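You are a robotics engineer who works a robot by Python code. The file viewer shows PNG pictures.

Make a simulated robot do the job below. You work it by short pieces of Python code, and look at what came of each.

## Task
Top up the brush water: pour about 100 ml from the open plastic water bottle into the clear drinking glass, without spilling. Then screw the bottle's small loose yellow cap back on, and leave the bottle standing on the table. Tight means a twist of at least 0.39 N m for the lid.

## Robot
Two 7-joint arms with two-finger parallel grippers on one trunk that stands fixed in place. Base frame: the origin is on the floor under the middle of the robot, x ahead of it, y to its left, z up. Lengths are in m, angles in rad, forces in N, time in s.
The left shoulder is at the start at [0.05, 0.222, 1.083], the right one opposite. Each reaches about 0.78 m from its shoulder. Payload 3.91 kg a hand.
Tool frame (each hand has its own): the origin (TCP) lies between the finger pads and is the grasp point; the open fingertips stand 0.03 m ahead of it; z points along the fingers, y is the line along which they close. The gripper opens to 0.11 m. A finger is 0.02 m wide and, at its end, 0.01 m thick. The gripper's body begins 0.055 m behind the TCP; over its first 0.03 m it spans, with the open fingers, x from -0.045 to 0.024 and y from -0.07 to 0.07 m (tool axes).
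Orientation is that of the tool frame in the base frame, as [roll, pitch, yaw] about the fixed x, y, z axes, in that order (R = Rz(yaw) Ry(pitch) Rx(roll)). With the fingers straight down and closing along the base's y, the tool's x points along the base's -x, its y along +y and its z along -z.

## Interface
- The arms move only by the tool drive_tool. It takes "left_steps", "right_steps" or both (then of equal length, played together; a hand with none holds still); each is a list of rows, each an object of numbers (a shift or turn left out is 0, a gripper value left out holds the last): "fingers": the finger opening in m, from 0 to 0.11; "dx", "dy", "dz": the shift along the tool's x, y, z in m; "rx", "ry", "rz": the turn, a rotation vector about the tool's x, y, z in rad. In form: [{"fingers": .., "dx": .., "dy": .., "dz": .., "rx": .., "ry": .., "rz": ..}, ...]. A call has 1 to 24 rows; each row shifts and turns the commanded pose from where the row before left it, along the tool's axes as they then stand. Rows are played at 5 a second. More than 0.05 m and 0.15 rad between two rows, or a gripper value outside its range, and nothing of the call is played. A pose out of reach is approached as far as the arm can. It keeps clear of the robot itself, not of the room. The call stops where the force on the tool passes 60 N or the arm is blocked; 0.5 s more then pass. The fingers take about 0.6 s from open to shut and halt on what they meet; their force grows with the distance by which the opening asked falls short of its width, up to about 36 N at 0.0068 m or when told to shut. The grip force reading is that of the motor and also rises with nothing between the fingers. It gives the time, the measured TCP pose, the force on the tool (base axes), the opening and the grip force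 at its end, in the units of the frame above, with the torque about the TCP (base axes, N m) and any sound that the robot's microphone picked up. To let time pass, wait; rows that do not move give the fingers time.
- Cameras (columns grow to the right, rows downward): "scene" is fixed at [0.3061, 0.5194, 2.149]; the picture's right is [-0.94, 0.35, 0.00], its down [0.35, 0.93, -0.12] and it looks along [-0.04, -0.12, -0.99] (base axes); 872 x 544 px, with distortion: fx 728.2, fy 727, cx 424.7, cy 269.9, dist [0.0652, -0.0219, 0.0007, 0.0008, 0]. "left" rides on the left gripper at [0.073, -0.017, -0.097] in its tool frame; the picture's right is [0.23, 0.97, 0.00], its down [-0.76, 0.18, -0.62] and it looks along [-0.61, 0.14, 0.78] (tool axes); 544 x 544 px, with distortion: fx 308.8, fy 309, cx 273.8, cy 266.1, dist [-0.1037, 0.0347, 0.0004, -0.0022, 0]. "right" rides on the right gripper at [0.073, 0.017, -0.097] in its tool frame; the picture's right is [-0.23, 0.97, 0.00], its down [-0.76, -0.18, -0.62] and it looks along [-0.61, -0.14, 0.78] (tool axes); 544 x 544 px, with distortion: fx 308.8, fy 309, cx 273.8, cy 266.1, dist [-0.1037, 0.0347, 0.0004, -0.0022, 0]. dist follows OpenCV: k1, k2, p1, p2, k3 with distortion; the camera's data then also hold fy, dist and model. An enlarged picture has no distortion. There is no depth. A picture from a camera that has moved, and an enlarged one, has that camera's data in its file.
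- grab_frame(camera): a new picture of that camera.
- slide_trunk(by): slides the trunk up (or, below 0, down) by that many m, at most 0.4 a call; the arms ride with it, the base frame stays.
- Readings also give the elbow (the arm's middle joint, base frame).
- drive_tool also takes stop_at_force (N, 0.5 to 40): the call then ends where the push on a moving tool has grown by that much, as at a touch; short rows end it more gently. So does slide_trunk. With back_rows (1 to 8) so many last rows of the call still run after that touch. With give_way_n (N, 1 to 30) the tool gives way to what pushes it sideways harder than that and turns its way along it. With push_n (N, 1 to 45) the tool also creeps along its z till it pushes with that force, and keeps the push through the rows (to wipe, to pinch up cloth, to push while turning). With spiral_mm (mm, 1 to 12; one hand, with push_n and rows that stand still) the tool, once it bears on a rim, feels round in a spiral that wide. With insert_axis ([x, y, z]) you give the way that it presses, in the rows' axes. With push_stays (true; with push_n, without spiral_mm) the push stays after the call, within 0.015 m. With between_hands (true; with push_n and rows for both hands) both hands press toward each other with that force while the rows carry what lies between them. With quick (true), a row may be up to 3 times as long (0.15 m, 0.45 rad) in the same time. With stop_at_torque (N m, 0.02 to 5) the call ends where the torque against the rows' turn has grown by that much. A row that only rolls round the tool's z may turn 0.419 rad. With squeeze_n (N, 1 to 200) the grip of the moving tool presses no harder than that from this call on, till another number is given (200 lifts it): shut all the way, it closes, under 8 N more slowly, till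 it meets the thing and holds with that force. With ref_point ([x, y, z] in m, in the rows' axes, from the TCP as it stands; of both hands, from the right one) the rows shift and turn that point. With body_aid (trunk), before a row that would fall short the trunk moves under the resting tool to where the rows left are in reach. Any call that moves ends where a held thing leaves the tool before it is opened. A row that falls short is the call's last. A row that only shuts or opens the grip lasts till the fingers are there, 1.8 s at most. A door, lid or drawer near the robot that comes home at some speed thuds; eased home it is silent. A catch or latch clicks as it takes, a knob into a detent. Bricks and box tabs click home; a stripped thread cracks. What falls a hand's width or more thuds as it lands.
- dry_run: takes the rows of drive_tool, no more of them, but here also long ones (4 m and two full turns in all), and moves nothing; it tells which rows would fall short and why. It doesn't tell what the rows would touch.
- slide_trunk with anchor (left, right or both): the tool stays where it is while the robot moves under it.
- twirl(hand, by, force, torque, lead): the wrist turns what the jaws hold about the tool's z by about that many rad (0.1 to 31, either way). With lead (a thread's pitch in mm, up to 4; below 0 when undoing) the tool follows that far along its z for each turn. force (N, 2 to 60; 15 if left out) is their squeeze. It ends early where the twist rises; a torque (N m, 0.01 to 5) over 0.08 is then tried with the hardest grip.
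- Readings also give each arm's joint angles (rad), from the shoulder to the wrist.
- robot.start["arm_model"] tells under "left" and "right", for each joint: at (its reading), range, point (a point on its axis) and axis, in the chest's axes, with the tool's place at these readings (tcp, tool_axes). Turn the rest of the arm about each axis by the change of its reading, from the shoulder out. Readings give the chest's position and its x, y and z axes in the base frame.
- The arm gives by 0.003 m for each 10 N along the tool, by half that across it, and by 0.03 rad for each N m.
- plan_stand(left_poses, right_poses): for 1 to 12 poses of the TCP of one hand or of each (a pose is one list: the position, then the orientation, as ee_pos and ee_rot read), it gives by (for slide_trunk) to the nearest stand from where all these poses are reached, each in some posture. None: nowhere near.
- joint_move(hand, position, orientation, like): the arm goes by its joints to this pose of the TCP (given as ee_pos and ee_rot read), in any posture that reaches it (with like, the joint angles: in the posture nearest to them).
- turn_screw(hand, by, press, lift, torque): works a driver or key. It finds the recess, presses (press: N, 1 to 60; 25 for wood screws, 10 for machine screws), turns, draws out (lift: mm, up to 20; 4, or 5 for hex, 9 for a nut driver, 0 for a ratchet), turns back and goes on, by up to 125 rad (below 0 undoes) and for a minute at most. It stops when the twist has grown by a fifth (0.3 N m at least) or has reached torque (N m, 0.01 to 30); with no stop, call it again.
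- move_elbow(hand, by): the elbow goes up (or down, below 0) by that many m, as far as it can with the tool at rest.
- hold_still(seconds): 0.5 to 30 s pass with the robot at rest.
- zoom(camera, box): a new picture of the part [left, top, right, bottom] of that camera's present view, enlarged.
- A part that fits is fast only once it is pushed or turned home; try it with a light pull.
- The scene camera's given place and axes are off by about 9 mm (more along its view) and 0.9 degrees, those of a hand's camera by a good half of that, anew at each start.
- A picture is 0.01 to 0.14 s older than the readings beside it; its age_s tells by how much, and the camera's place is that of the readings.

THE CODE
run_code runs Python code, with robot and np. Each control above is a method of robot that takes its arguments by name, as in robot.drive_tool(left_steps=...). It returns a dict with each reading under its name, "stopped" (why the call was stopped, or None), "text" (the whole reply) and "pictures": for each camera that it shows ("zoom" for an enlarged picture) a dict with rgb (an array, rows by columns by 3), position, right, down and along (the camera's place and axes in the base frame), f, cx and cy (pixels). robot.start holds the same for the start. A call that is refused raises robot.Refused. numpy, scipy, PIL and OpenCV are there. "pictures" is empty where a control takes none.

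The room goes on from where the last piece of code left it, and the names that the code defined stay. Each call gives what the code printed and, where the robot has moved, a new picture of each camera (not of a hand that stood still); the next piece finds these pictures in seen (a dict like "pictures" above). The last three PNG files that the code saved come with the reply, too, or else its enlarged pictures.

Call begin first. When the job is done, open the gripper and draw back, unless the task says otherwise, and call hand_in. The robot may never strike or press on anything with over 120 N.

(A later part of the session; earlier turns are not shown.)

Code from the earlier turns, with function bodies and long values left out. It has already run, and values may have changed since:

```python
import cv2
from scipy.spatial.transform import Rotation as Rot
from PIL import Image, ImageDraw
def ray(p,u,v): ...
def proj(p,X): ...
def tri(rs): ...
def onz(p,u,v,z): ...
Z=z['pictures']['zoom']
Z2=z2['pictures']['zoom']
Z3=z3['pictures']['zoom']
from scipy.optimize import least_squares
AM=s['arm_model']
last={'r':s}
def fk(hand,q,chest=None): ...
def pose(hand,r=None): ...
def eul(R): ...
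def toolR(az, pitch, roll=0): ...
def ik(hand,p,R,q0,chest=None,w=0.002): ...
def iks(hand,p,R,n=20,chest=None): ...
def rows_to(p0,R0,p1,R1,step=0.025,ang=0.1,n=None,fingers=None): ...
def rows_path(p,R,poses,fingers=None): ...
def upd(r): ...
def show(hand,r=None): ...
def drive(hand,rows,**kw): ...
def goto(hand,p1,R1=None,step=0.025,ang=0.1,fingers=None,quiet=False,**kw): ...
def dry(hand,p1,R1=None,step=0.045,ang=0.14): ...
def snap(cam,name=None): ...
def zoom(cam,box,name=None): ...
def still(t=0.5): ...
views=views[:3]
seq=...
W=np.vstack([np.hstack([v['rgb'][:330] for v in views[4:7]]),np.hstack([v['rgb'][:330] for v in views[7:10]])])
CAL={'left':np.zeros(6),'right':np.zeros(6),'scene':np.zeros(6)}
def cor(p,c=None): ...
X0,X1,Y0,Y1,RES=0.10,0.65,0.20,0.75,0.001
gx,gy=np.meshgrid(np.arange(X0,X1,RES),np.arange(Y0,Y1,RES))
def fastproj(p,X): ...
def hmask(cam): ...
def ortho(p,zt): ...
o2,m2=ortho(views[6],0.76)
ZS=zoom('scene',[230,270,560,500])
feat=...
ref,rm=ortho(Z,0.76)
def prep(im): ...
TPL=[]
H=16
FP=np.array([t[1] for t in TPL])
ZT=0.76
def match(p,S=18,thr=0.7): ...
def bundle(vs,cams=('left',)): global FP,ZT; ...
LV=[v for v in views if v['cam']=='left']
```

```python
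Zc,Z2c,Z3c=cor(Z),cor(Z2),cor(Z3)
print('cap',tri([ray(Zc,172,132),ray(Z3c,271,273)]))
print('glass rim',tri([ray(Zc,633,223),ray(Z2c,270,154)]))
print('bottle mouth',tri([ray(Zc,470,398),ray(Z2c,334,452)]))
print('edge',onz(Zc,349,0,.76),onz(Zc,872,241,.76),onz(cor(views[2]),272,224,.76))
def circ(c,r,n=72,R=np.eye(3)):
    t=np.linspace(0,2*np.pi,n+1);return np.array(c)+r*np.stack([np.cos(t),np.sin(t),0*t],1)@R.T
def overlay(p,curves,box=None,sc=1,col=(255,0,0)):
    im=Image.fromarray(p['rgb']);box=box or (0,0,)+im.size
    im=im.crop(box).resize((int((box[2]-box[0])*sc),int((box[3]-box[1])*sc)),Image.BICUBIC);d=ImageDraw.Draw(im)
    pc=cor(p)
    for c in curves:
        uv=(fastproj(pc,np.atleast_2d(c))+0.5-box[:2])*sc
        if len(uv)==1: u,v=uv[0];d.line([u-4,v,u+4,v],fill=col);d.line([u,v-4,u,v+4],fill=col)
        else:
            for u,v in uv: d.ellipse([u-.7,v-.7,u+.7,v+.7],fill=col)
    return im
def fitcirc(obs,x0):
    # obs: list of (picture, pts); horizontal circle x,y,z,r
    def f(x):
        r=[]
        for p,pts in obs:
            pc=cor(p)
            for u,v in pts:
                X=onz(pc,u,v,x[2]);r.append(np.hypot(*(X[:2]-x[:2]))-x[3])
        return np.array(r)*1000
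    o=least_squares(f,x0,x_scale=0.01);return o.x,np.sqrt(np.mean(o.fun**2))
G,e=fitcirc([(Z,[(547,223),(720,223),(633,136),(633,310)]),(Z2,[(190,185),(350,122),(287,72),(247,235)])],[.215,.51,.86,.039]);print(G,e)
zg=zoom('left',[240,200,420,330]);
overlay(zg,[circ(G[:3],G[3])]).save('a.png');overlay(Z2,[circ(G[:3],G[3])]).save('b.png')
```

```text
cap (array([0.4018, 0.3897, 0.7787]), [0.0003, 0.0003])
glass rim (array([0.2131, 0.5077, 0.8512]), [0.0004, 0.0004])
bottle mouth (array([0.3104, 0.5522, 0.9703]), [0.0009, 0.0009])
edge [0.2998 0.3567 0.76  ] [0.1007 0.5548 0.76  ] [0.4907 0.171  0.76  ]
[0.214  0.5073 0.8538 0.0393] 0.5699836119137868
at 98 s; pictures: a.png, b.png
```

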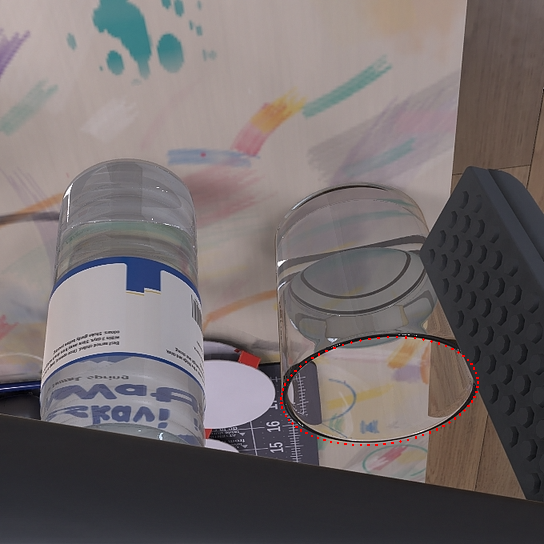

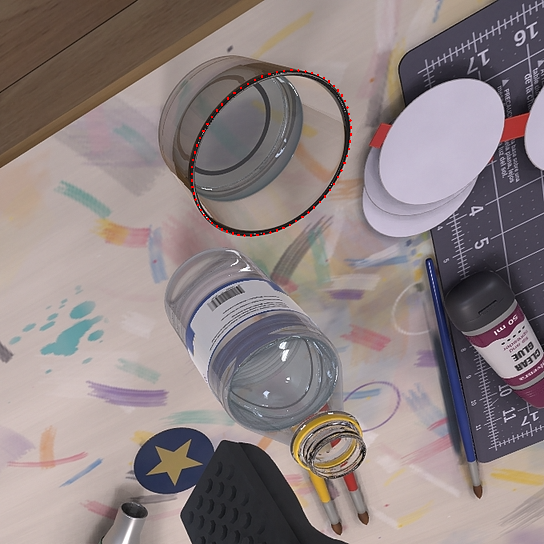

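```python
B0=np.array([0.3104,0.5522]);GC=np.array([0.2137,0.5075]);GZ=0.852;CAP=np.array([0.4018,0.3897])
for dz in (-0.12,0,0.1):
  for az,pt in[(110,0),(110,15)]:
    o=iks('left',[*B0,0.865],toolR(az,pt),30,chest=[0,0,1.0818+dz])
    print('trunk',dz,az,pt)
    seen_=[]
    for m,q,e in o:
        if m<0.1 or any(np.linalg.norm(e-x)<0.06 for x in seen_):continue
        seen_.append(e);print('  ',round(m,2),q.round(2),e.round(2))
```

```text
trunk -0.12 110 0
   0.49 [0.38 0.09 0.46 1.91 1.57 1.43 0.86] [0.17 0.26 0.69]
   0.34 [0.29 0.31 0.3  1.91 1.74 1.67 0.88] [0.15 0.32 0.7 ]
   0.13 [ 0.64 -0.27  0.83  1.91  1.22  0.97  0.94] [0.24 0.16 0.74]
trunk -0.12 110 15
   0.46 [0.51 0.07 0.5  1.95 1.72 1.55 0.68] [0.21 0.25 0.71]
   0.16 [ 2.1  -0.24  2.33  1.95  2.19 -0.66 -0.71] [0.31 0.17 1.1 ]
   0.1 [-0.59  2.24  0.04  1.95 -1.97  1.9   2.56] [0.17 0.46 1.1 ]
trunk 0 110 0
   0.43 [0.15 0.17 0.35 1.69 1.68 1.58 1.26] [0.11 0.28 0.8 ]
   0.22 [ 0.35 -0.18  0.73  1.69 -1.84 -1.17 -1.85] [0.17 0.18 0.81]
   0.17 [ 1.57 -0.23  2.34  1.69  2.25 -0.85 -0.39] [0.34 0.17 1.07]
trunk 0 110 15
   0.46 [0.26 0.06 0.49 1.79 1.8  1.54 1.07] [0.14 0.25 0.8 ]
   0.25 [ 0.17  0.26  0.32  1.79 -1.16 -1.76 -2.  ] [0.12 0.31 0.8 ]
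   0.2 [ 0.45 -0.2   0.77  1.79  1.55  1.21  1.03] [0.19 0.18 0.82]
   0.13 [ 1.79 -0.15  2.44  1.79  2.16 -0.68 -0.43] [0.34 0.19 1.13]
   0.1 [ 1.62 -0.3   2.22  1.79 -0.58  0.52  2.44] [0.34 0.15 1.09]
trunk 0.1 110 0
   0.44 [0.18 0.03 0.48 1.37 1.51 1.44 1.6 ] [0.12 0.24 0.89]
   0.26 [0.09 0.33 0.11 1.37 1.9  1.75 1.64] [0.09 0.32 0.9 ]
   0.2 [ 0.38 -0.21  0.9   1.37  1.1   1.13  1.68] [0.17 0.18 0.91]
trunk 0.1 110 15
   0.37 [ 0.22 -0.03  0.58  1.54  1.72  1.38  1.38] [0.13 0.22 0.89]
   0.16 [ 0.06  0.43  0.07  1.54 -0.89 -1.85 -1.56] [0.09 0.35 0.91]
   0.13 [ 1.3  -0.27  2.17  1.54 -0.34  0.57  2.42] [0.33 0.16 1.09]
at 98 s; pictures: none, as the robot has not moved
```

```python
goto('left',[0.42,0.33,1.08],toolR(250,90))
goto('right',[0.30,-0.12,1.18])
r=upd(robot.slide_trunk(by=0.1));show('left');print(r['chest position'])
q0=np.array(last['r']['left_joint angles'])
for tp,az,pt in [([0.42,0.38,1.13],70,0),([0.45,0.33,1.15],40,0),([0.42,0.40,1.13],90,0)]:
    q1,e=ik('left',np.array(tp),toolR(az,pt),np.array([0.3,0.1,0.4,1.9,1.5,1.2,1.0]));print(q1,e)
    for a in np.linspace(0,1,7):
        p,R,pts=fk('left',q0+(q1-q0)*a);print('   ',p.round(2),pts[3].round(2),pts[5].round(2))
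```

```text
left t 100.4 pos [0.418, 0.3305, 1.0809] rot [-3.135, 0.001, -1.924] F [0.1, -1.3, 0.3] T [0.01, 0.01, 0.02] w 0.11 0.1 
   q [-0.415, 2.299, 0.571, 1.655, 2.224, -1.543, 1.651] elb [0.1476, 0.4398, 1.267] stopped None
right t 102.2 pos [0.2996, -0.12, 1.1783] rot [3.14, -0.001, -3.14] F [0.5, -0.5, -0.6] T [-0.05, -0.01, 0.01] w 0.1098 0.1 
   q [2.391, 0.623, -1.531, 1.81, -0.77, 1.874, -1.812] elb [0.2217, -0.3805, 1.2685] stopped None
left t 103.9 pos [0.4183, 0.3305, 1.1806] rot [-3.136, -0.002, -1.92] F [0.2, 0.3, -0.4] T [0.01, 0.01, 0.02] w 0.11 0.1 
   q [-0.422, 2.292, 0.579, 1.653, 2.217, -1.548, 1.656] elb [0.1474, 0.4369, 1.3634] stopped None
[-0.0001, 0.0004, 1.1828]
[ 0.3412 -0.1871  0.0277  2.1641  1.7226  1.2411  0.581 ] 1.726568998508435e-05
    [0.42 0.33 1.18] [0.15 0.44 1.36] [0.42 0.33 1.37]
    [0.46 0.36 1.16] [0.1  0.5  1.27] [0.37 0.44 1.31]
    [0.5  0.39 1.17] [0.06 0.52 1.16] [0.34 0.48 1.23]
    [0.51 0.41 1.19] [0.06 0.48 1.04] [0.33 0.46 1.14]
    [0.49 0.43 1.2 ] [0.09 0.4  0.95] [0.34 0.39 1.09]
    [0.46 0.43 1.18] [0.13 0.29 0.9 ] [0.36 0.29 1.08]
    [0.42 0.38 1.13] [0.17 0.17 0.91] [0.36 0.2  1.13]
[ 0.2986  0.0815 -0.0997  2.3719  2.341   1.3024  0.4152] 3.199191760617605e-05
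    [0.42 0.33 1.18] [0.15 0.44 1.36] [0.42 0.33 1.37]
    [0.45 0.34 1.16] [0.1  0.5  1.28] [0.38 0.42 1.31]
    [0.48 0.34 1.17] [0.07 0.52 1.18] [0.34 0.45 1.23]
    [0.5  0.35 1.2 ] [0.06 0.5  1.07] [0.33 0.43 1.16]
    [0.49 0.37 1.21] [0.08 0.44 0.98] [0.33 0.36 1.11]
    [0.47 0.37 1.19] [0.12 0.35 0.92] [0.32 0.28 1.11]
    [0.45 0.33 1.15] [0.16 0.24 0.91] [0.3  0.21 1.15]
[ 0.5123 -0.2277  0.131   1.8964  1.3934  1.3767  0.7653] 9.367761813716626e-06
    [0.42 0.33 1.18] [0.15 0.44 1.36] [0.42 0.33 1.37]
    [0.48 0.39 1.19] [0.09 0.5  1.27] [0.37 0.45 1.33]
    [0.51 0.44 1.21] [0.07 0.52 1.15] [0.34 0.51 1.25]
    [0.51 0.49 1.23] [0.08 0.48 1.04] [0.34 0.5  1.15]
    [0.49 0.51 1.21] [0.12 0.4  0.95] [0.37 0.43 1.09]
    [0.45 0.49 1.17] [0.17 0.28 0.92] [0.4  0.33 1.08]
    [0.42 0.4  1.13] [0.21 0.16 0.94] [0.42 0.21 1.13]
at 104 s; pictures: scene, right, left
```

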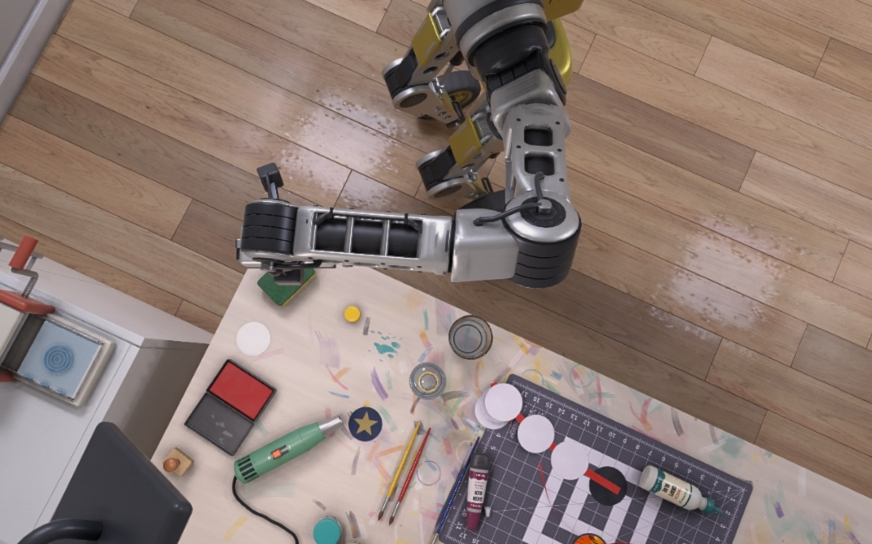

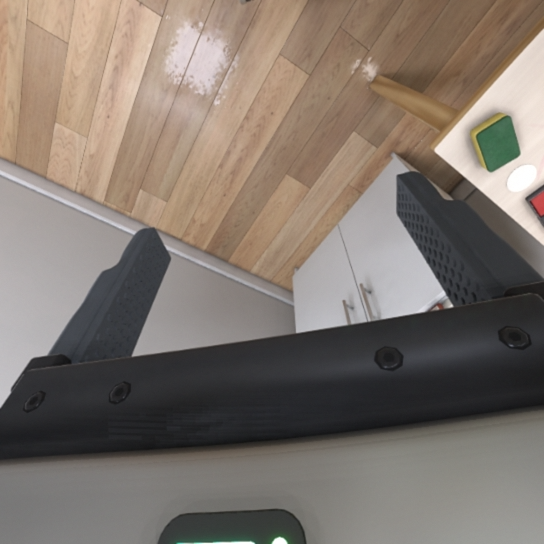

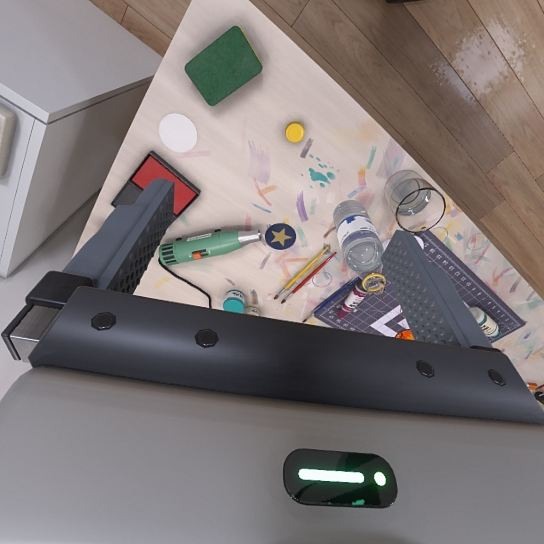

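```python
r=upd(robot.joint_move(hand='left',position=[0.43,0.38,1.14],orientation=eul(toolR(65,0)),like=[0.32,-0.05,-0.05,2.16,1.85,1.35,0.55]));show('left')
```

```text
solution.py:74: UserWarning: Gimbal lock detected. Setting third angle to zero since it is not possible to uniquely determine all angles.
left t 107.0 pos [0.4295, 0.3797, 1.1399] rot [-2.466, -1.567, 0.456] F [0.6, -0.2, -0.6] T [0.03, 0.01, 0.0] w 0.11 0.2 
   q [-0.792, 2.562, 0.438, 2.196, 0.822, -2.005, -0.627] elb [0.2446, 0.3765, 1.3479] stopped None
at 107 s; pictures: scene, left
```

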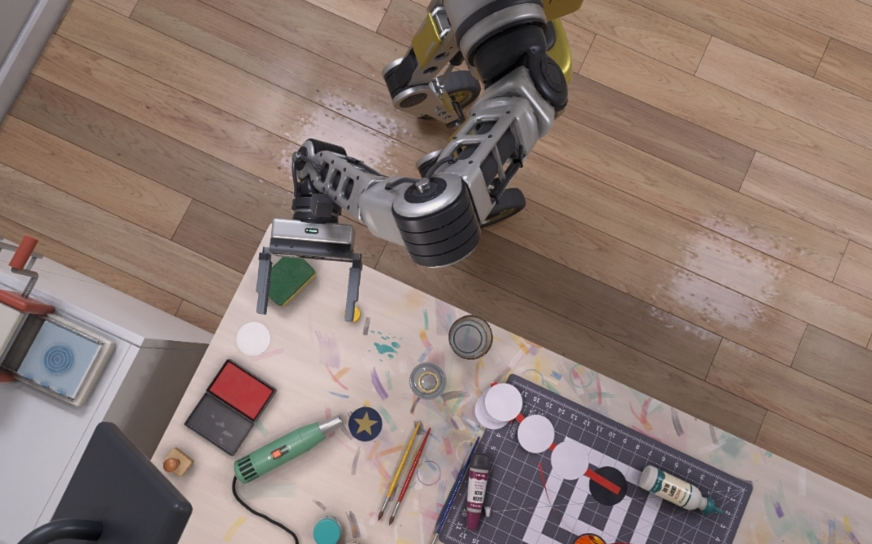

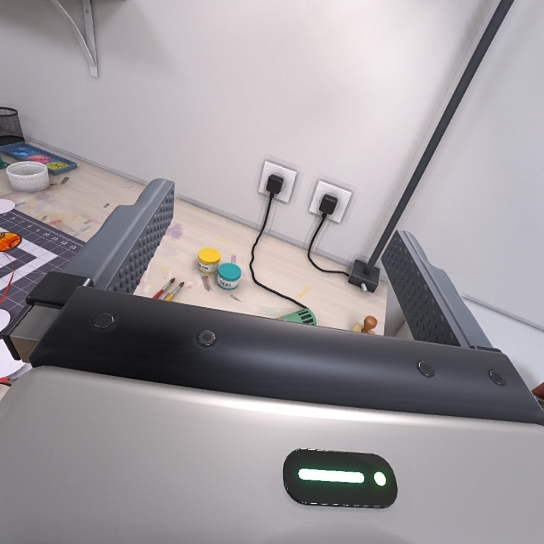

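```python
import warnings;warnings.filterwarnings('ignore')
q0=np.array(last['r']['left_joint angles'])
for tp,az,pt in [([0.43,0.38,1.14],65,0),([0.45,0.45,1.12],55,0),([0.48,0.42,1.10],45,0),([0.42,0.45,1.12],70,0)]:
    o=iks('left',tp,toolR(az,pt),30);print(tp,az)
    seen_=[]
    for m,q,e in o:
        if m<0.05 or any(np.linalg.norm(q-x)<0.4 for x in seen_):continue
        seen_.append(q);print('  ',round(m,2),q.round(2),e.round(2))
```

```text
[0.43, 0.38, 1.14] 65
   0.32 [ 0.36  0.04 -0.08  2.19  1.92  1.42  0.58] [0.17 0.23 0.91]
   0.27 [ 0.43  0.38 -0.28  2.19 -1.05 -1.74 -2.42] [0.18 0.33 0.94]
   0.11 [ 0.37 -0.29  0.11  2.19  1.79  1.09  0.47] [0.17 0.14 0.92]
   0.07 [ 0.52  0.59 -0.45  2.19 -0.9  -1.93 -2.28] [0.19 0.38 0.97]
[0.45, 0.45, 1.12] 55
   0.33 [ 0.25  0.69 -0.11  2.18  2.5   1.53  0.95] [0.13 0.41 0.96]
   0.33 [ 0.25  0.39  0.06  2.18 -0.76 -1.33 -2.42] [0.14 0.34 0.92]
   0.22 [-0.74  2.23  0.28  2.18  0.32 -1.79 -0.83] [0.19 0.45 1.31]
   0.19 [ 0.85  1.25 -1.    2.18 -0.24 -1.82 -1.59] [0.14 0.5  1.12]
   0.09 [ 0.39 -0.21  0.4   2.18 -0.85 -0.86 -2.91] [0.18 0.17 0.92]
   0.09 [-0.68  2.48  0.09  2.18  0.49 -1.69 -0.59] [0.21 0.4  1.35]
[0.48, 0.42, 1.1] 45
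   0.36 [0.23 0.2  0.12 2.15 2.43 1.08 0.6 ] [0.13 0.28 0.9 ]
   0.35 [ 0.22  0.59 -0.11  2.15  2.51  1.33  0.93] [0.12 0.39 0.94]
   0.31 [ 1.24  1.25 -1.51  2.15 -0.21 -1.7  -1.42] [0.16 0.5  1.15]
   0.29 [ 1.55  1.24 -1.86  2.15 -0.14 -1.72 -1.32] [0.16 0.5  1.18]
   0.26 [ 0.28  0.83 -0.29  2.15  2.6   1.46  1.14] [0.13 0.44 0.99]
   0.26 [-0.83  2.31  0.29  2.15  0.23 -1.69 -0.76] [0.21 0.44 1.31]
   0.23 [ 0.27 -0.04  0.26  2.15 -0.71 -0.91 -2.77] [0.15 0.22 0.9 ]
   0.22 [ 1.96  1.15 -2.35  2.15 -0.02 -1.73 -1.13] [0.18 0.49 1.22]
[0.42, 0.45, 1.12] 70
   0.37 [ 0.31  0.15  0.09  2.14 -1.12 -1.36 -2.49] [0.16 0.27 0.91]
   0.1 [ 0.41  0.81 -0.36  2.14  2.42  1.91  1.06] [0.15 0.43 1.  ]
   0.09 [ 0.41  0.82 -0.37  2.14 -0.72 -1.92 -2.07] [0.15 0.44 1.  ]
at 107 s; pictures: none, as the robot has not moved
```

```python
tp=np.array([0.46,0.42,1.12]);R1=toolR(48,0)
q1,e=ik('left',tp,R1,np.array([0.22,0.45,0.0,2.15,2.47,1.25,0.8]));print(q1,e)
for a in np.linspace(0,1,9):
    p,R,pts=fk('left',q0+(q1-q0)*a);print('   ',p.round(2),pts[3].round(2),pts[5].round(2))
q2,e=ik('left',tp,R1,np.array([0.22,0.45,0.0,2.15,-0.7,-1.25,-2.3]));print(q2,e)
for a in np.linspace(0,1,9):
    p,R,pts=fk('left',q0+(q2-q0)*a);print('   ',p.round(2),pts[3].round(2),pts[5].round(2))
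```

```text
[ 0.2336  0.4385 -0.0115  2.224   2.4573  1.334   0.744 ] 3.295529464820463e-06
    [0.43 0.38 1.14] [0.24 0.38 1.35] [0.35 0.21 1.14]
    [0.41 0.41 1.06] [0.19 0.44 1.33] [0.35 0.27 1.17]
    [0.4  0.37 1.01] [0.14 0.49 1.29] [0.34 0.31 1.18]
    [0.42 0.3  1.02] [0.09 0.51 1.23] [0.32 0.35 1.17]
    [0.45 0.26 1.09] [0.06 0.52 1.16] [0.31 0.37 1.16]
    [0.46 0.28 1.19] [0.06 0.5  1.09] [0.3  0.37 1.14]
    [0.46 0.35 1.23] [0.07 0.47 1.02] [0.31 0.35 1.12]
    [0.46 0.42 1.2 ] [0.09 0.42 0.96] [0.32 0.32 1.11]
    [0.46 0.42 1.12] [0.13 0.35 0.93] [0.33 0.28 1.12]
[ 0.2332  0.4491 -0.0171  2.2243 -0.6814 -1.341  -2.3887] 4.199562151398523e-06
    [0.43 0.38 1.14] [0.24 0.38 1.35] [0.35 0.21 1.14]
    [0.43 0.44 1.15] [0.19 0.44 1.33] [0.35 0.27 1.16]
    [0.42 0.48 1.15] [0.14 0.49 1.29] [0.34 0.31 1.17]
    [0.41 0.52 1.14] [0.09 0.51 1.23] [0.32 0.35 1.17]
    [0.4  0.53 1.13] [0.06 0.52 1.16] [0.31 0.37 1.16]
    [0.41 0.53 1.11] [0.06 0.51 1.09] [0.31 0.37 1.14]
    [0.42 0.5  1.1 ] [0.07 0.47 1.02] [0.31 0.35 1.12]
    [0.44 0.47 1.1 ] [0.09 0.42 0.96] [0.32 0.32 1.11]
    [0.46 0.42 1.12] [0.13 0.35 0.93] [0.33 0.28 1.12]
at 107 s; pictures: none, as the robot has not moved
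```

```python
r=upd(robot.joint_move(hand='left',position=[0.46,0.42,1.13],orientation=eul(R1),like=[float(x) for x in q2]));show('left');print(r['text'][:300])
```

```text
left t 108.2 pos [0.4594, 0.4199, 1.1291] rot [0.08, -1.568, -2.386] F [0.0, 0.1, 0.5] T [-0.02, 0.02, 0.01] w 0.11 0.1 
   q [-0.731, 2.232, 0.323, 2.232, 0.26, -1.756, -0.871] elb [0.1896, 0.4539, 1.3129] stopped None
t: 108.2
left_ee_pos: [0.4594, 0.4199, 1.1291]
left_ee_rot: [0.08, -1.568, -2.386]
left_wrist_force: [0.0, 0.1, 0.5]
left_wrist_torque: [-0.02, 0.02, 0.01]
left_grip_width: 0.11
left_grip_force: 0.1
left_joint angles: [-0.731, 2.232, 0.323, 2.232, 0.26, -1.756, -0.871]
left_elbow: [0.1896, 0.4539, 1
at 108 s; pictures: scene, left
```

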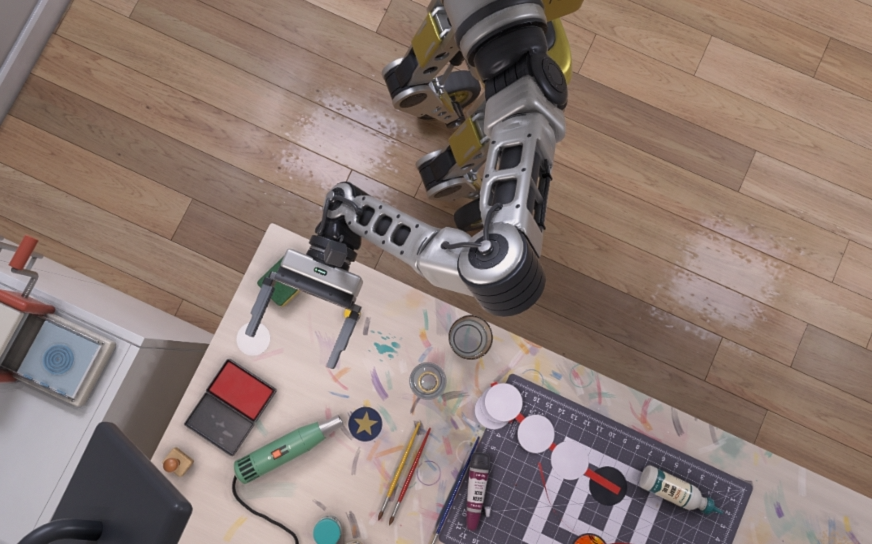

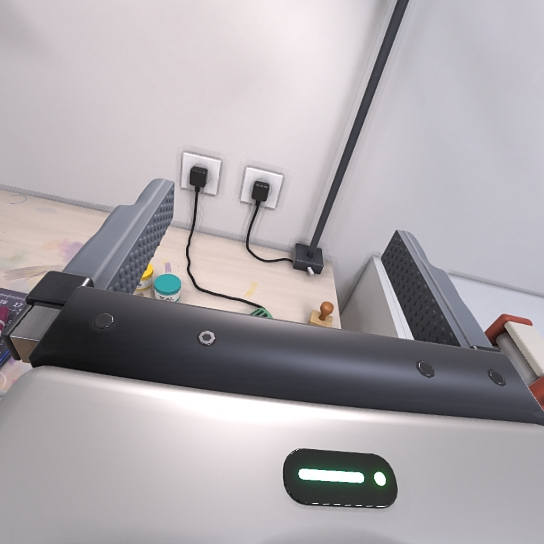

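```python
for az,pt in[(110,0),(110,20),(90,20),(70,20)]:
    print(az,pt,end=' ');dry('left',[*B0,0.865],toolR(az,pt))
print(robot.plan_stand(left_poses=[[*map(float,B0),0.865]+eul(toolR(110,0))]))
r=upd(robot.move_elbow(hand='left',by=-0.3));show('left');print(r['text'][:200])
```

```text
110 0 left hand would fall short: row 5, 6, 7, 8 (row 5: joint 1, 2 at its end (1 is at the shoulder); short by 0.038 m and 0.122 rad; another posture of the arm reaches the last pose; with body_aid the robot looks for a place from which the rows are in reach)
110 20 left hand would fall short: row 7, 8, 9 (row 7: joint 1, 2 at its end (1 is at the shoulder); short by 0.02 m and 0.07 rad; another posture of the arm reaches the last pose; with body_aid the robot looks for a place from which the rows are in reach)
90 20 left hand would fall short: row 7, 8 (row 7: joint 1, 2 at its end (1 is at the shoulder); short by 0.038 m and 0.087 rad; another posture of the arm reaches the last pose; with body_aid the robot looks for a place from which the rows are in reach)
70 20 left hand would fall short: row 7, 8 (row 7: joint 1 at its end (1 is at the shoulder); short by 0.018 m and 0.035 rad; another posture of the arm reaches the last pose; with body_aid the robot looks for a place from which the rows are in reach)
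{'stopped': None, 'text': 'by: -0.1', 'by': -0.1, 'pictures': {}}
left t 109.6 pos [0.4596, 0.4196, 1.1294] rot [0.398, -1.568, -2.699] F [-0.1, 0.6, 0.0] T [0.08, 0.0, 0.01] w 0.11 0.0 
   q [-1.148, 1.934, 0.881, 2.232, 0.016, -1.812, -1.241] elb [0.1624, 0.4941, 1.2211] stopped None
t: 109.6
left_ee_pos: [0.4596, 0.4196, 1.1294]
left_ee_rot: [0.398, -1.568, -2.699]
left_wrist_force: [-0.1, 0.6, 0.0]
left_wrist_torque: [0.08, 0.0, 0.01]
left_grip_width: 0.11
left_grip_force: 0.0
l
at 110 s; pictures: scene, left
```

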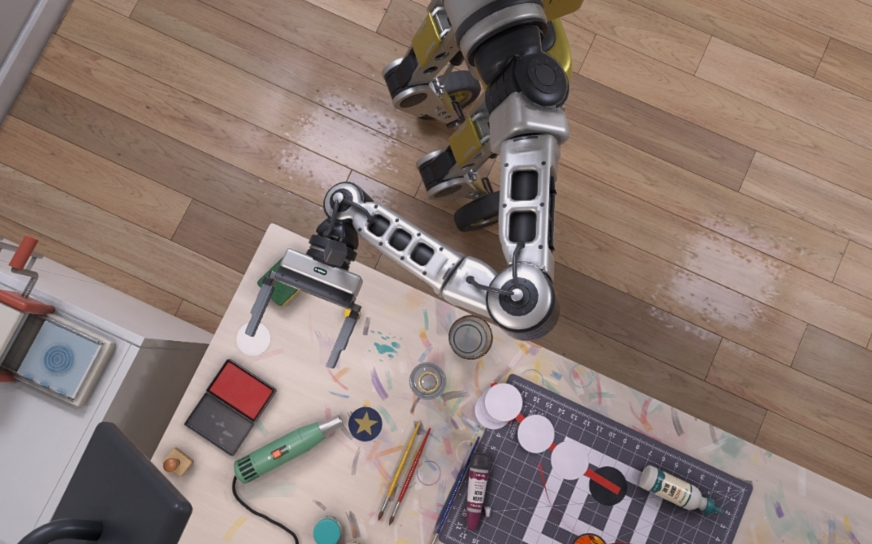

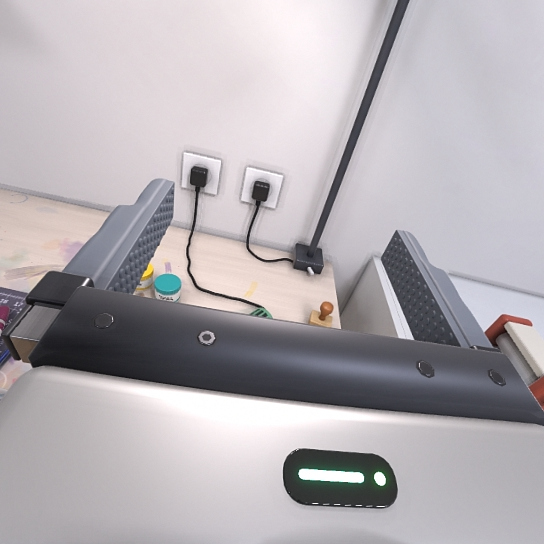

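```python
q0=np.array(last['r']['left_joint angles'])
tp=np.array([0.46,0.42,1.13])
q2,e=ik('left',tp,R1,np.array([0.6,1.15,-0.75,2.2,-0.3,-1.75,-1.7]));print(q2,e)
for a in np.linspace(0,1,7):
    p,R,pts=fk('left',q0+(q2-q0)*a);print('   ',p.round(2),pts[3].round(2),pts[5].round(2))
r=upd(robot.joint_move(hand='left',position=[0.46,0.42,1.13],orientation=eul(R1),like=[float(x) for x in q2]));show('left')
```

```text
[ 0.6479  1.1611 -0.7306  2.2316 -0.3096 -1.7358 -1.7383] 1.1576112918690138e-06
    [0.46 0.42 1.13] [0.16 0.5  1.22] [0.33 0.28 1.13]
    [0.43 0.48 1.15] [0.12 0.51 1.22] [0.32 0.32 1.14]
    [0.4  0.51 1.16] [0.09 0.52 1.21] [0.31 0.35 1.14]
    [0.39 0.53 1.14] [0.07 0.52 1.17] [0.3  0.36 1.14]
    [0.4  0.52 1.13] [0.07 0.52 1.14] [0.31 0.35 1.13]
    [0.42 0.48 1.12] [0.1  0.51 1.1 ] [0.32 0.32 1.12]
    [0.46 0.42 1.13] [0.14 0.49 1.09] [0.33 0.28 1.13]
left t 111.0 pos [0.46, 0.4194, 1.1295] rot [0.839, -1.565, 3.135] F [-0.2, -0.4, -0.5] T [0.0, -0.03, 0.02] w 0.11 0.0 
   q [-0.749, 2.21, 0.349, 2.232, 0.244, -1.763, -0.892] elb [0.1907, 0.456, 1.3071] stopped None
at 111 s; pictures: scene, left
```

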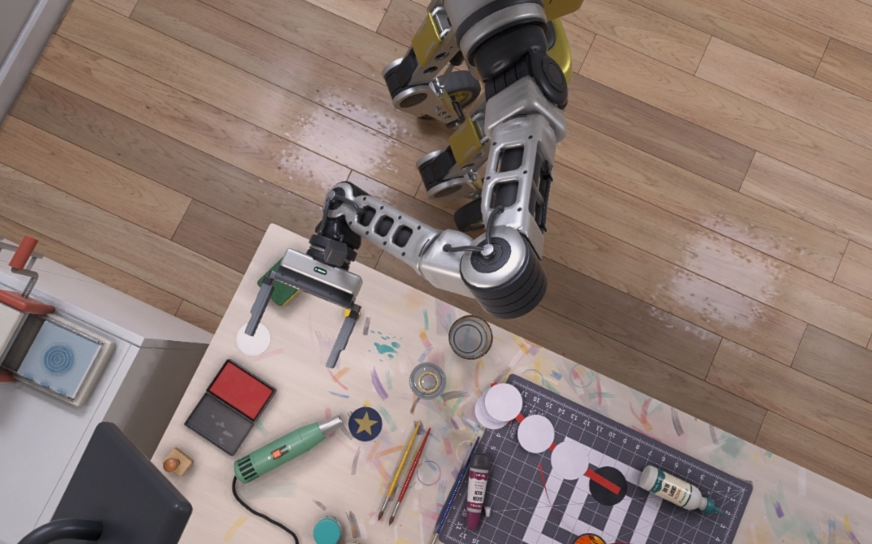

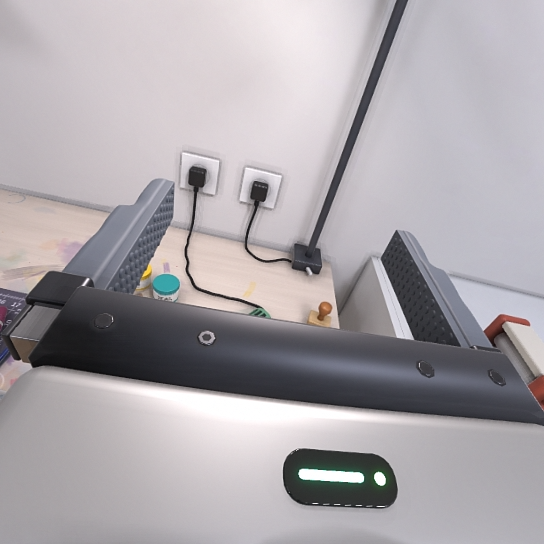

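```python
lo,hi=np.array(AM['left']['range']).T
def ik_margin(hand,p,R,q0,chest):
    lo,hi=np.array(AM[hand]['range']).T;mid=(lo+hi)/2
    def f(q):
        pp,RR,_=fk(hand,q,chest)
        m=np.minimum(q-lo,hi-q)
        return np.r_[pp-p,0.3*Rot.from_matrix(RR@R.T).as_rotvec(),0.003*np.exp(-m/0.2)]
    o=least_squares(f,np.clip(q0,lo+1e-3,hi-1e-3),bounds=(lo,hi),max_nfev=80)
    q=o.x;return q,np.linalg.norm(o.fun[:6]),float(np.min(np.minimum(q-lo,hi-q)))
for dz in(-0.2,-0.12,-0.05,0.0):
  for az in(80,95,110):
    for pt in(10,20,30):
        ch=[0,0,1.0818+dz]
        q,e,m=ik_margin('left',np.array([*B0,0.875]),toolR(az,pt),np.array([-0.7,2.25,0.1,1.95,1.1,-1.7,-0.5]),ch)
        if e<1e-3 and m>0.1: print(dz,az,pt,round(m,2),q.round(2),fk('left',q,ch)[2][3].round(2))
```

```text
-0.2 80 10 0.2 [ 0.1   2.24 -0.36  2.32  0.71 -1.71 -0.94] [0.05 0.46 1.06]
-0.2 80 20 0.24 [ 0.24  2.19 -0.36  2.27  0.86 -1.65 -1.1 ] [0.03 0.47 1.05]
-0.2 80 30 0.31 [ 0.35  2.15 -0.34  2.21  1.04 -1.6  -1.24] [0.01 0.47 1.04]
-0.2 95 10 0.2 [-0.18  2.35 -0.17  2.15  1.01 -1.81 -0.79] [0.11 0.44 1.08]
-0.2 95 20 0.26 [-0.06  2.3  -0.16  2.12  1.1  -1.75 -0.92] [0.08 0.45 1.08]
-0.2 95 30 0.31 [ 0.05  2.25 -0.16  2.07  1.22 -1.7  -1.04] [0.06 0.46 1.07]
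-0.2 110 10 0.13 [-0.37  2.44 -0.09  1.96  1.26 -1.88 -0.72] [0.15 0.42 1.08]
-0.2 110 20 0.18 [-0.26  2.38 -0.07  1.94  1.33 -1.83 -0.81] [0.13 0.43 1.08]
-0.2 110 30 0.23 [-0.16  2.34 -0.07  1.9   1.41 -1.78 -0.9 ] [0.1  0.44 1.08]
-0.12 80 10 0.21 [-0.27  2.23 -0.34  2.3   0.63 -1.71 -0.62] [0.11 0.46 1.13]
-0.12 80 20 0.22 [-0.03  2.15 -0.39  2.29  0.72 -1.62 -0.82] [0.07 0.48 1.12]
-0.12 80 30 0.25 [ 0.17  2.09 -0.45  2.26  0.86 -1.54 -1.01] [0.04 0.49 1.1 ]
-0.12 95 10 0.22 [-0.48  2.33 -0.15  2.14  0.96 -1.78 -0.54] [0.16 0.44 1.13]
-0.12 95 20 0.3 [-0.31  2.25 -0.17  2.14  1.02 -1.7  -0.67] [0.13 0.46 1.13]
-0.12 95 30 0.37 [-0.15  2.18 -0.2   2.12  1.1  -1.63 -0.82] [0.09 0.47 1.12]
-0.12 110 10 0.17 [-0.62  2.39 -0.05  1.94  1.24 -1.84 -0.51] [0.19 0.43 1.13]
-0.12 110 20 0.24 [-0.49  2.32 -0.05  1.96  1.28 -1.77 -0.6 ] [0.16 0.44 1.13]
-0.12 110 30 0.3 [-0.35  2.26 -0.07  1.95  1.33 -1.7  -0.7 ] [0.13 0.45 1.13]
-0.05 80 10 0.28 [-0.66  2.23 -0.22  2.22  0.59 -1.73 -0.39] [0.17 0.46 1.16]
-0.05 80 20 0.27 [-0.4   2.12 -0.3   2.24  0.62 -1.61 -0.58] [0.13 0.48 1.16]
-0.05 80 30 0.28 [-0.13  2.03 -0.41  2.23  0.72 -1.5  -0.79] [0.08 0.49 1.15]
-0.05 95 10 0.24 [-0.79  2.3  -0.05  2.06  0.93 -1.77 -0.36] [0.2  0.44 1.16]
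-0.05 95 20 0.33 [-0.61  2.21 -0.09  2.09  0.95 -1.67 -0.49] [0.17 0.46 1.16]
-0.05 95 30 0.42 [-0.42  2.13 -0.15  2.1   1.   -1.58 -0.64] [0.13 0.48 1.17]
-0.05 110 10 0.21 [-0.89  2.36  0.04  1.87  1.22 -1.8  -0.37] [0.23 0.43 1.15]
-0.05 110 20 0.28 [-0.75  2.28  0.03  1.91  1.23 -1.72 -0.46] [0.2  0.45 1.16]
-0.05 110 30 0.36 [-0.59  2.2  -0.    1.93  1.26 -1.64 -0.55] [0.16 0.46 1.17]
0.0 80 10 0.22 [-0.93  2.2  -0.08  2.12  0.56 -1.75 -0.29] [0.2  0.46 1.17]
0.0 80 20 0.35 [-0.7   2.08 -0.16  2.16  0.56 -1.62 -0.46] [0.16 0.48 1.18]
0.0 80 30 0.34 [-0.42  1.99 -0.29  2.18  0.63 -1.49 -0.65] [0.11 0.5  1.18]
0.0 95 10 0.13 [-1.02  2.31  0.04  1.97  0.92 -1.74 -0.26] [0.23 0.44 1.17]
0.0 95 20 0.3 [-0.85  2.2   0.01  2.02  0.9  -1.65 -0.39] [0.19 0.46 1.18]
0.0 95 30 0.45 [-0.66  2.09 -0.04  2.04  0.93 -1.56 -0.53] [0.16 0.48 1.19]
0.0 110 20 0.2 [-0.96  2.28  0.1   1.84  1.2  -1.67 -0.37] [0.22 0.45 1.18]
0.0 110 30 0.34 [-0.81  2.18  0.08  1.88  1.21 -1.6  -0.46] [0.19 0.47 1.19]
at 111 s; pictures: none, as the robot has not moved
```

```python
qR=np.array(last['r']['right_joint angles'])
def track(hand,poses,q,ch,n=8):
    p0,R0,_=fk(hand,q,ch);out=[]
    for p1,R1 in poses:
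        rv=Rot.from_matrix(R0.T@R1).as_rotvec();mm=9;ee=0
        for a in np.linspace(0,1,n+1)[1:]:
            q,e=ik(hand,p0+(np.array(p1)-p0)*a,R0@Rot.from_rotvec(rv*a).as_matrix(),q,ch)
            lo,hi=np.array(AM[hand]['range']).T;mm=min(mm,np.min(np.minimum(q-lo,hi-q)));ee=max(ee,e)
        print('   ',np.array(p1),q.round(2),'min margin',round(mm,2),'err',round(ee,4),'elbow',fk(hand,q,ch)[2][3].round(2));p0,R0=np.array(p1),R1
    return q
ch=[0,0,1.0818-0.07]
for roll in(0,180,90,-90):
    print('roll',roll)
    for nm,p,R in[('view',[0.24,0.22,0.88],toolR(90,{0:-15,180:18}.get(roll,0),roll)),('hold',[0.31,0.45,0.84],toolR(69,12,roll))]:
        if nm=='hold' and abs(roll)==90: continue
        o=iks('right',p,R,16,ch);seen_=[];print(' ',nm)
        for m,q,e in o:
            if m<0.15 or e[2]<0.9 or any(np.linalg.norm(q-x)<0.8 for x in seen_):continue
            seen_.append(q);print('    ',round(m,2),q.round(2),e.round(2))
```

```text
roll 0
  view
     0.41 [ 1.38  0.01 -2.07  1.92 -1.3  -0.79 -0.62] [ 0.34 -0.21  0.95]
  hold
roll 180
  view
     0.44 [ 1.26  0.1  -1.61  2.08  0.5  -0.56  0.81] [ 0.33 -0.23  0.92]
     0.19 [ 2.12 -0.21 -2.18  2.08 -0.6  -0.64  2.67] [ 0.3  -0.15  1.15]
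     0.15 [ 1.33  0.1  -1.66  2.08 -2.71  0.53 -2.2 ] [ 0.34 -0.23  0.94]
  hold
roll 90
  view
roll -90
  view
     0.42 [ 1.57  0.01 -2.05  2.03 -0.87 -0.64 -2.39] [ 0.35 -0.21  1.  ]
at 111 s; pictures: none, as the robot has not moved
```

```python
for dz in(-0.2,-0.1,0):
  ch=[0,0,1.0818+dz]
  for xy in[(0.39,0.32),(0.38,0.35),(0.41,0.35),(0.36,0.38),(0.40,0.39)]:
    best=[]
    for az in(75,85,95):
      for pt in(0,12,25):
        q,e,m=ik_margin('right',np.array([*xy,0.85]),toolR(az,pt),np.array([1.3,-0.2,-1.6,1.2,-1.3,-0.3,-0.6]),ch)
        best.append((round(float(e),4),-round(m,2),az,pt,q.round(2),fk('right',q,ch)[2][3].round(2)))
    best.sort(key=lambda b:(b[0]>1.5e-3,b[1] if b[0]<=1.5e-3 else b[0]));print(dz,xy,best[0])
```

```text
-0.2 (0.39, 0.32) (0.0, -0.24, 85, 0, array([ 1.47, -0.16, -1.57,  1.36, -0.21, -0.04, -1.46]), array([ 0.34, -0.16,  0.85]))
-0.2 (0.38, 0.35) (0.0, -0.14, 85, 0, array([ 1.47, -0.26, -1.57,  1.27, -0.2 , -0.04, -1.47]), array([ 0.33, -0.13,  0.85]))
-0.2 (0.41, 0.35) (0.0001, -0.12, 75, 0, array([ 1.47, -0.28, -1.57,  1.25, -0.12, -0.22, -1.55]), array([ 0.33, -0.12,  0.85]))
-0.2 (0.36, 0.38) (0.0001, -0.04, 85, 0, array([ 1.46, -0.37, -1.57,  1.19, -0.13, -0.07, -1.55]), array([ 0.32, -0.1 ,  0.85]))
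-0.2 (0.4, 0.39) (0.0075, -0.0, 75, 0, array([ 1.47, -0.4 , -1.57,  1.11, -0.13, -0.2 , -1.54]), array([ 0.31, -0.09,  0.85]))
-0.1 (0.39, 0.32) (0.0, -0.23, 75, 0, array([ 1.14, -0.18, -1.57,  1.36, -0.48, -0.23, -1.51]), array([ 0.31, -0.15,  0.86]))
-0.1 (0.38, 0.35) (0.0001, -0.12, 75, 0, array([ 1.13, -0.28, -1.57,  1.26, -0.5 , -0.23, -1.51]), array([ 0.3 , -0.12,  0.86]))
-0.1 (0.41, 0.35) (0.0001, -0.11, 75, 0, array([ 1.17, -0.3 , -1.57,  1.14, -0.76, -0.15, -1.2 ]), array([ 0.31, -0.12,  0.87]))
-0.1 (0.36, 0.38) (0.0002, -0.02, 85, 0, array([ 1.12, -0.38, -1.54,  1.08,  0.27,  0.04, -2.3 ]), array([ 0.29, -0.09,  0.87]))
-0.1 (0.4, 0.39) (0.0118, -0.0, 75, 0, array([ 1.16, -0.4 , -1.57,  1.03, -0.79, -0.14, -1.18]), array([ 0.29, -0.09,  0.88]))
0 (0.39, 0.32) (0.0, -0.19, 75, 0, array([ 0.9 , -0.21, -1.57,  1.13, -1.72, -0.16, -0.51]), array([ 0.27, -0.14,  0.9 ]))
0 (0.38, 0.35) (0.0001, -0.09, 75, 12, array([ 0.98, -0.32, -1.58,  1.1 ,  0.14, -0.18, -2.27]), array([ 0.28, -0.11,  0.93]))
0 (0.41, 0.35) (0.0001, -0.06, 75, 12, array([ 1.04, -0.34, -1.61,  0.97,  0.31, -0.07, -2.36]), array([ 0.29, -0.1 ,  0.94]))
0 (0.36, 0.38) (0.0053, -0.0, 75, 12, array([ 0.94, -0.4 , -1.57,  1.04,  0.09, -0.2 , -2.27]), array([ 0.26, -0.09,  0.92]))
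0 (0.4, 0.39) (0.0232, -0.0, 75, 12, array([ 1.  , -0.4 , -1.57,  0.94,  0.36, -0.11, -2.47]), array([ 0.27, -0.09,  0.94]))
at 111 s; pictures: none, as the robot has not moved
```

```python
r=upd(robot.slide_trunk(by=-0.16,anchor='both'));show('left');show('right');print(r['chest position'])
for roll in(0,-90):
    dry('right',[0.28,0.10,0.98],toolR(95,0,roll))
    dry('right',[0.24,0.20,0.88],toolR(90,-10,roll))
```

```text
left t 113.3 pos [0.4598, 0.4198, 1.1299] rot [0.785, -1.569, -3.088] F [-0.7, -0.1, -0.5] T [0.0, 0.02, 0.02] w 0.11 0.1 
   q [-0.354, 2.189, 0.382, 2.224, 0.473, -1.628, -1.201] elb [0.1281, 0.4601, 1.227] stopped None
right t 113.3 pos [0.2994, -0.1195, 1.2801] rot [3.141, -0.001, -3.14] F [0.4, 0.2, 0.5] T [0.01, 0.01, 0.0] w 0.1098 0.0 
   q [2.836, 0.389, -1.977, 1.319, -0.482, 2.011, -2.206] elb [0.1409, -0.3191, 1.3305] stopped None
[-0.0002, -0.0002, 1.0644]
every row is in reach
every row is in reach
every row is in reach
every row is in reach
at 113 s; pictures: scene, left
```

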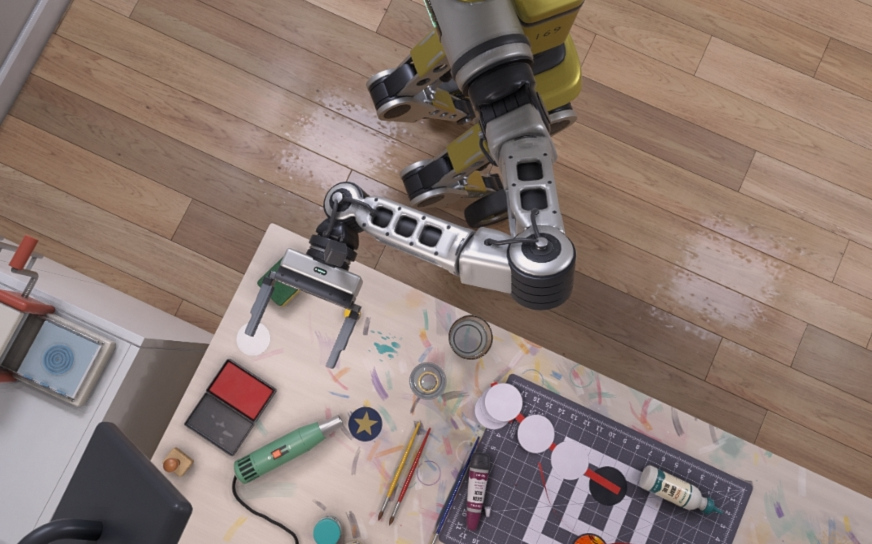

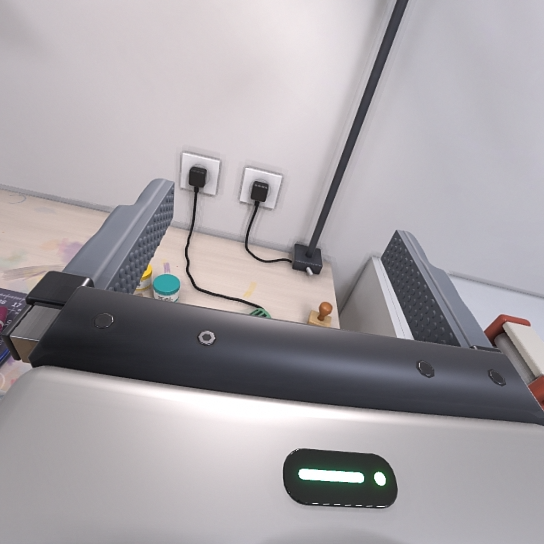

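```python
goto('right',[0.32,-0.05,1.12],toolR(100,45,-40))
goto('right',[0.30,0.10,1.0],toolR(90,15,0));still();snap('right','v1.png')
goto('right',[0.30,0.22,0.93],toolR(85,10,0));still();snap('right','v2.png')
```

```text
right t 116.0 pos [0.3213, -0.05, 1.1178] rot [2.572, -0.572, 2.618] F [0.1, -0.7, 0.6] T [-0.03, -0.01, 0.02] w 0.1098 0.1 
   q [2.527, 0.794, -2.042, 1.986, -0.314, 1.012, -1.581] elb [0.1861, -0.4214, 1.241] stopped None
right t 118.4 pos [0.3004, 0.0999, 1.0013] rot [-3.141, -1.31, 1.563] F [-0.1, 0.5, -1.3] T [0.0, 0.02, -0.01] w 0.1098 0.0 
   q [1.84, 0.555, -1.887, 2.264, -0.082, -0.096, -1.393] elb [0.3052, -0.3659, 1.127] stopped None
right t 120.5 pos [0.2971, 0.2197, 0.9294] rot [3.14, -1.396, 1.487] F [0.6, -0.6, 0.3] T [0.03, 0.0, 0.0] w 0.1098 0.1 
   q [1.464, 0.134, -1.813, 1.967, -0.208, -0.372, -1.492] elb [0.3458, -0.2444, 1.0205] stopped None
at 121 s; pictures: scene, right, left, v1.png, v2.png
```

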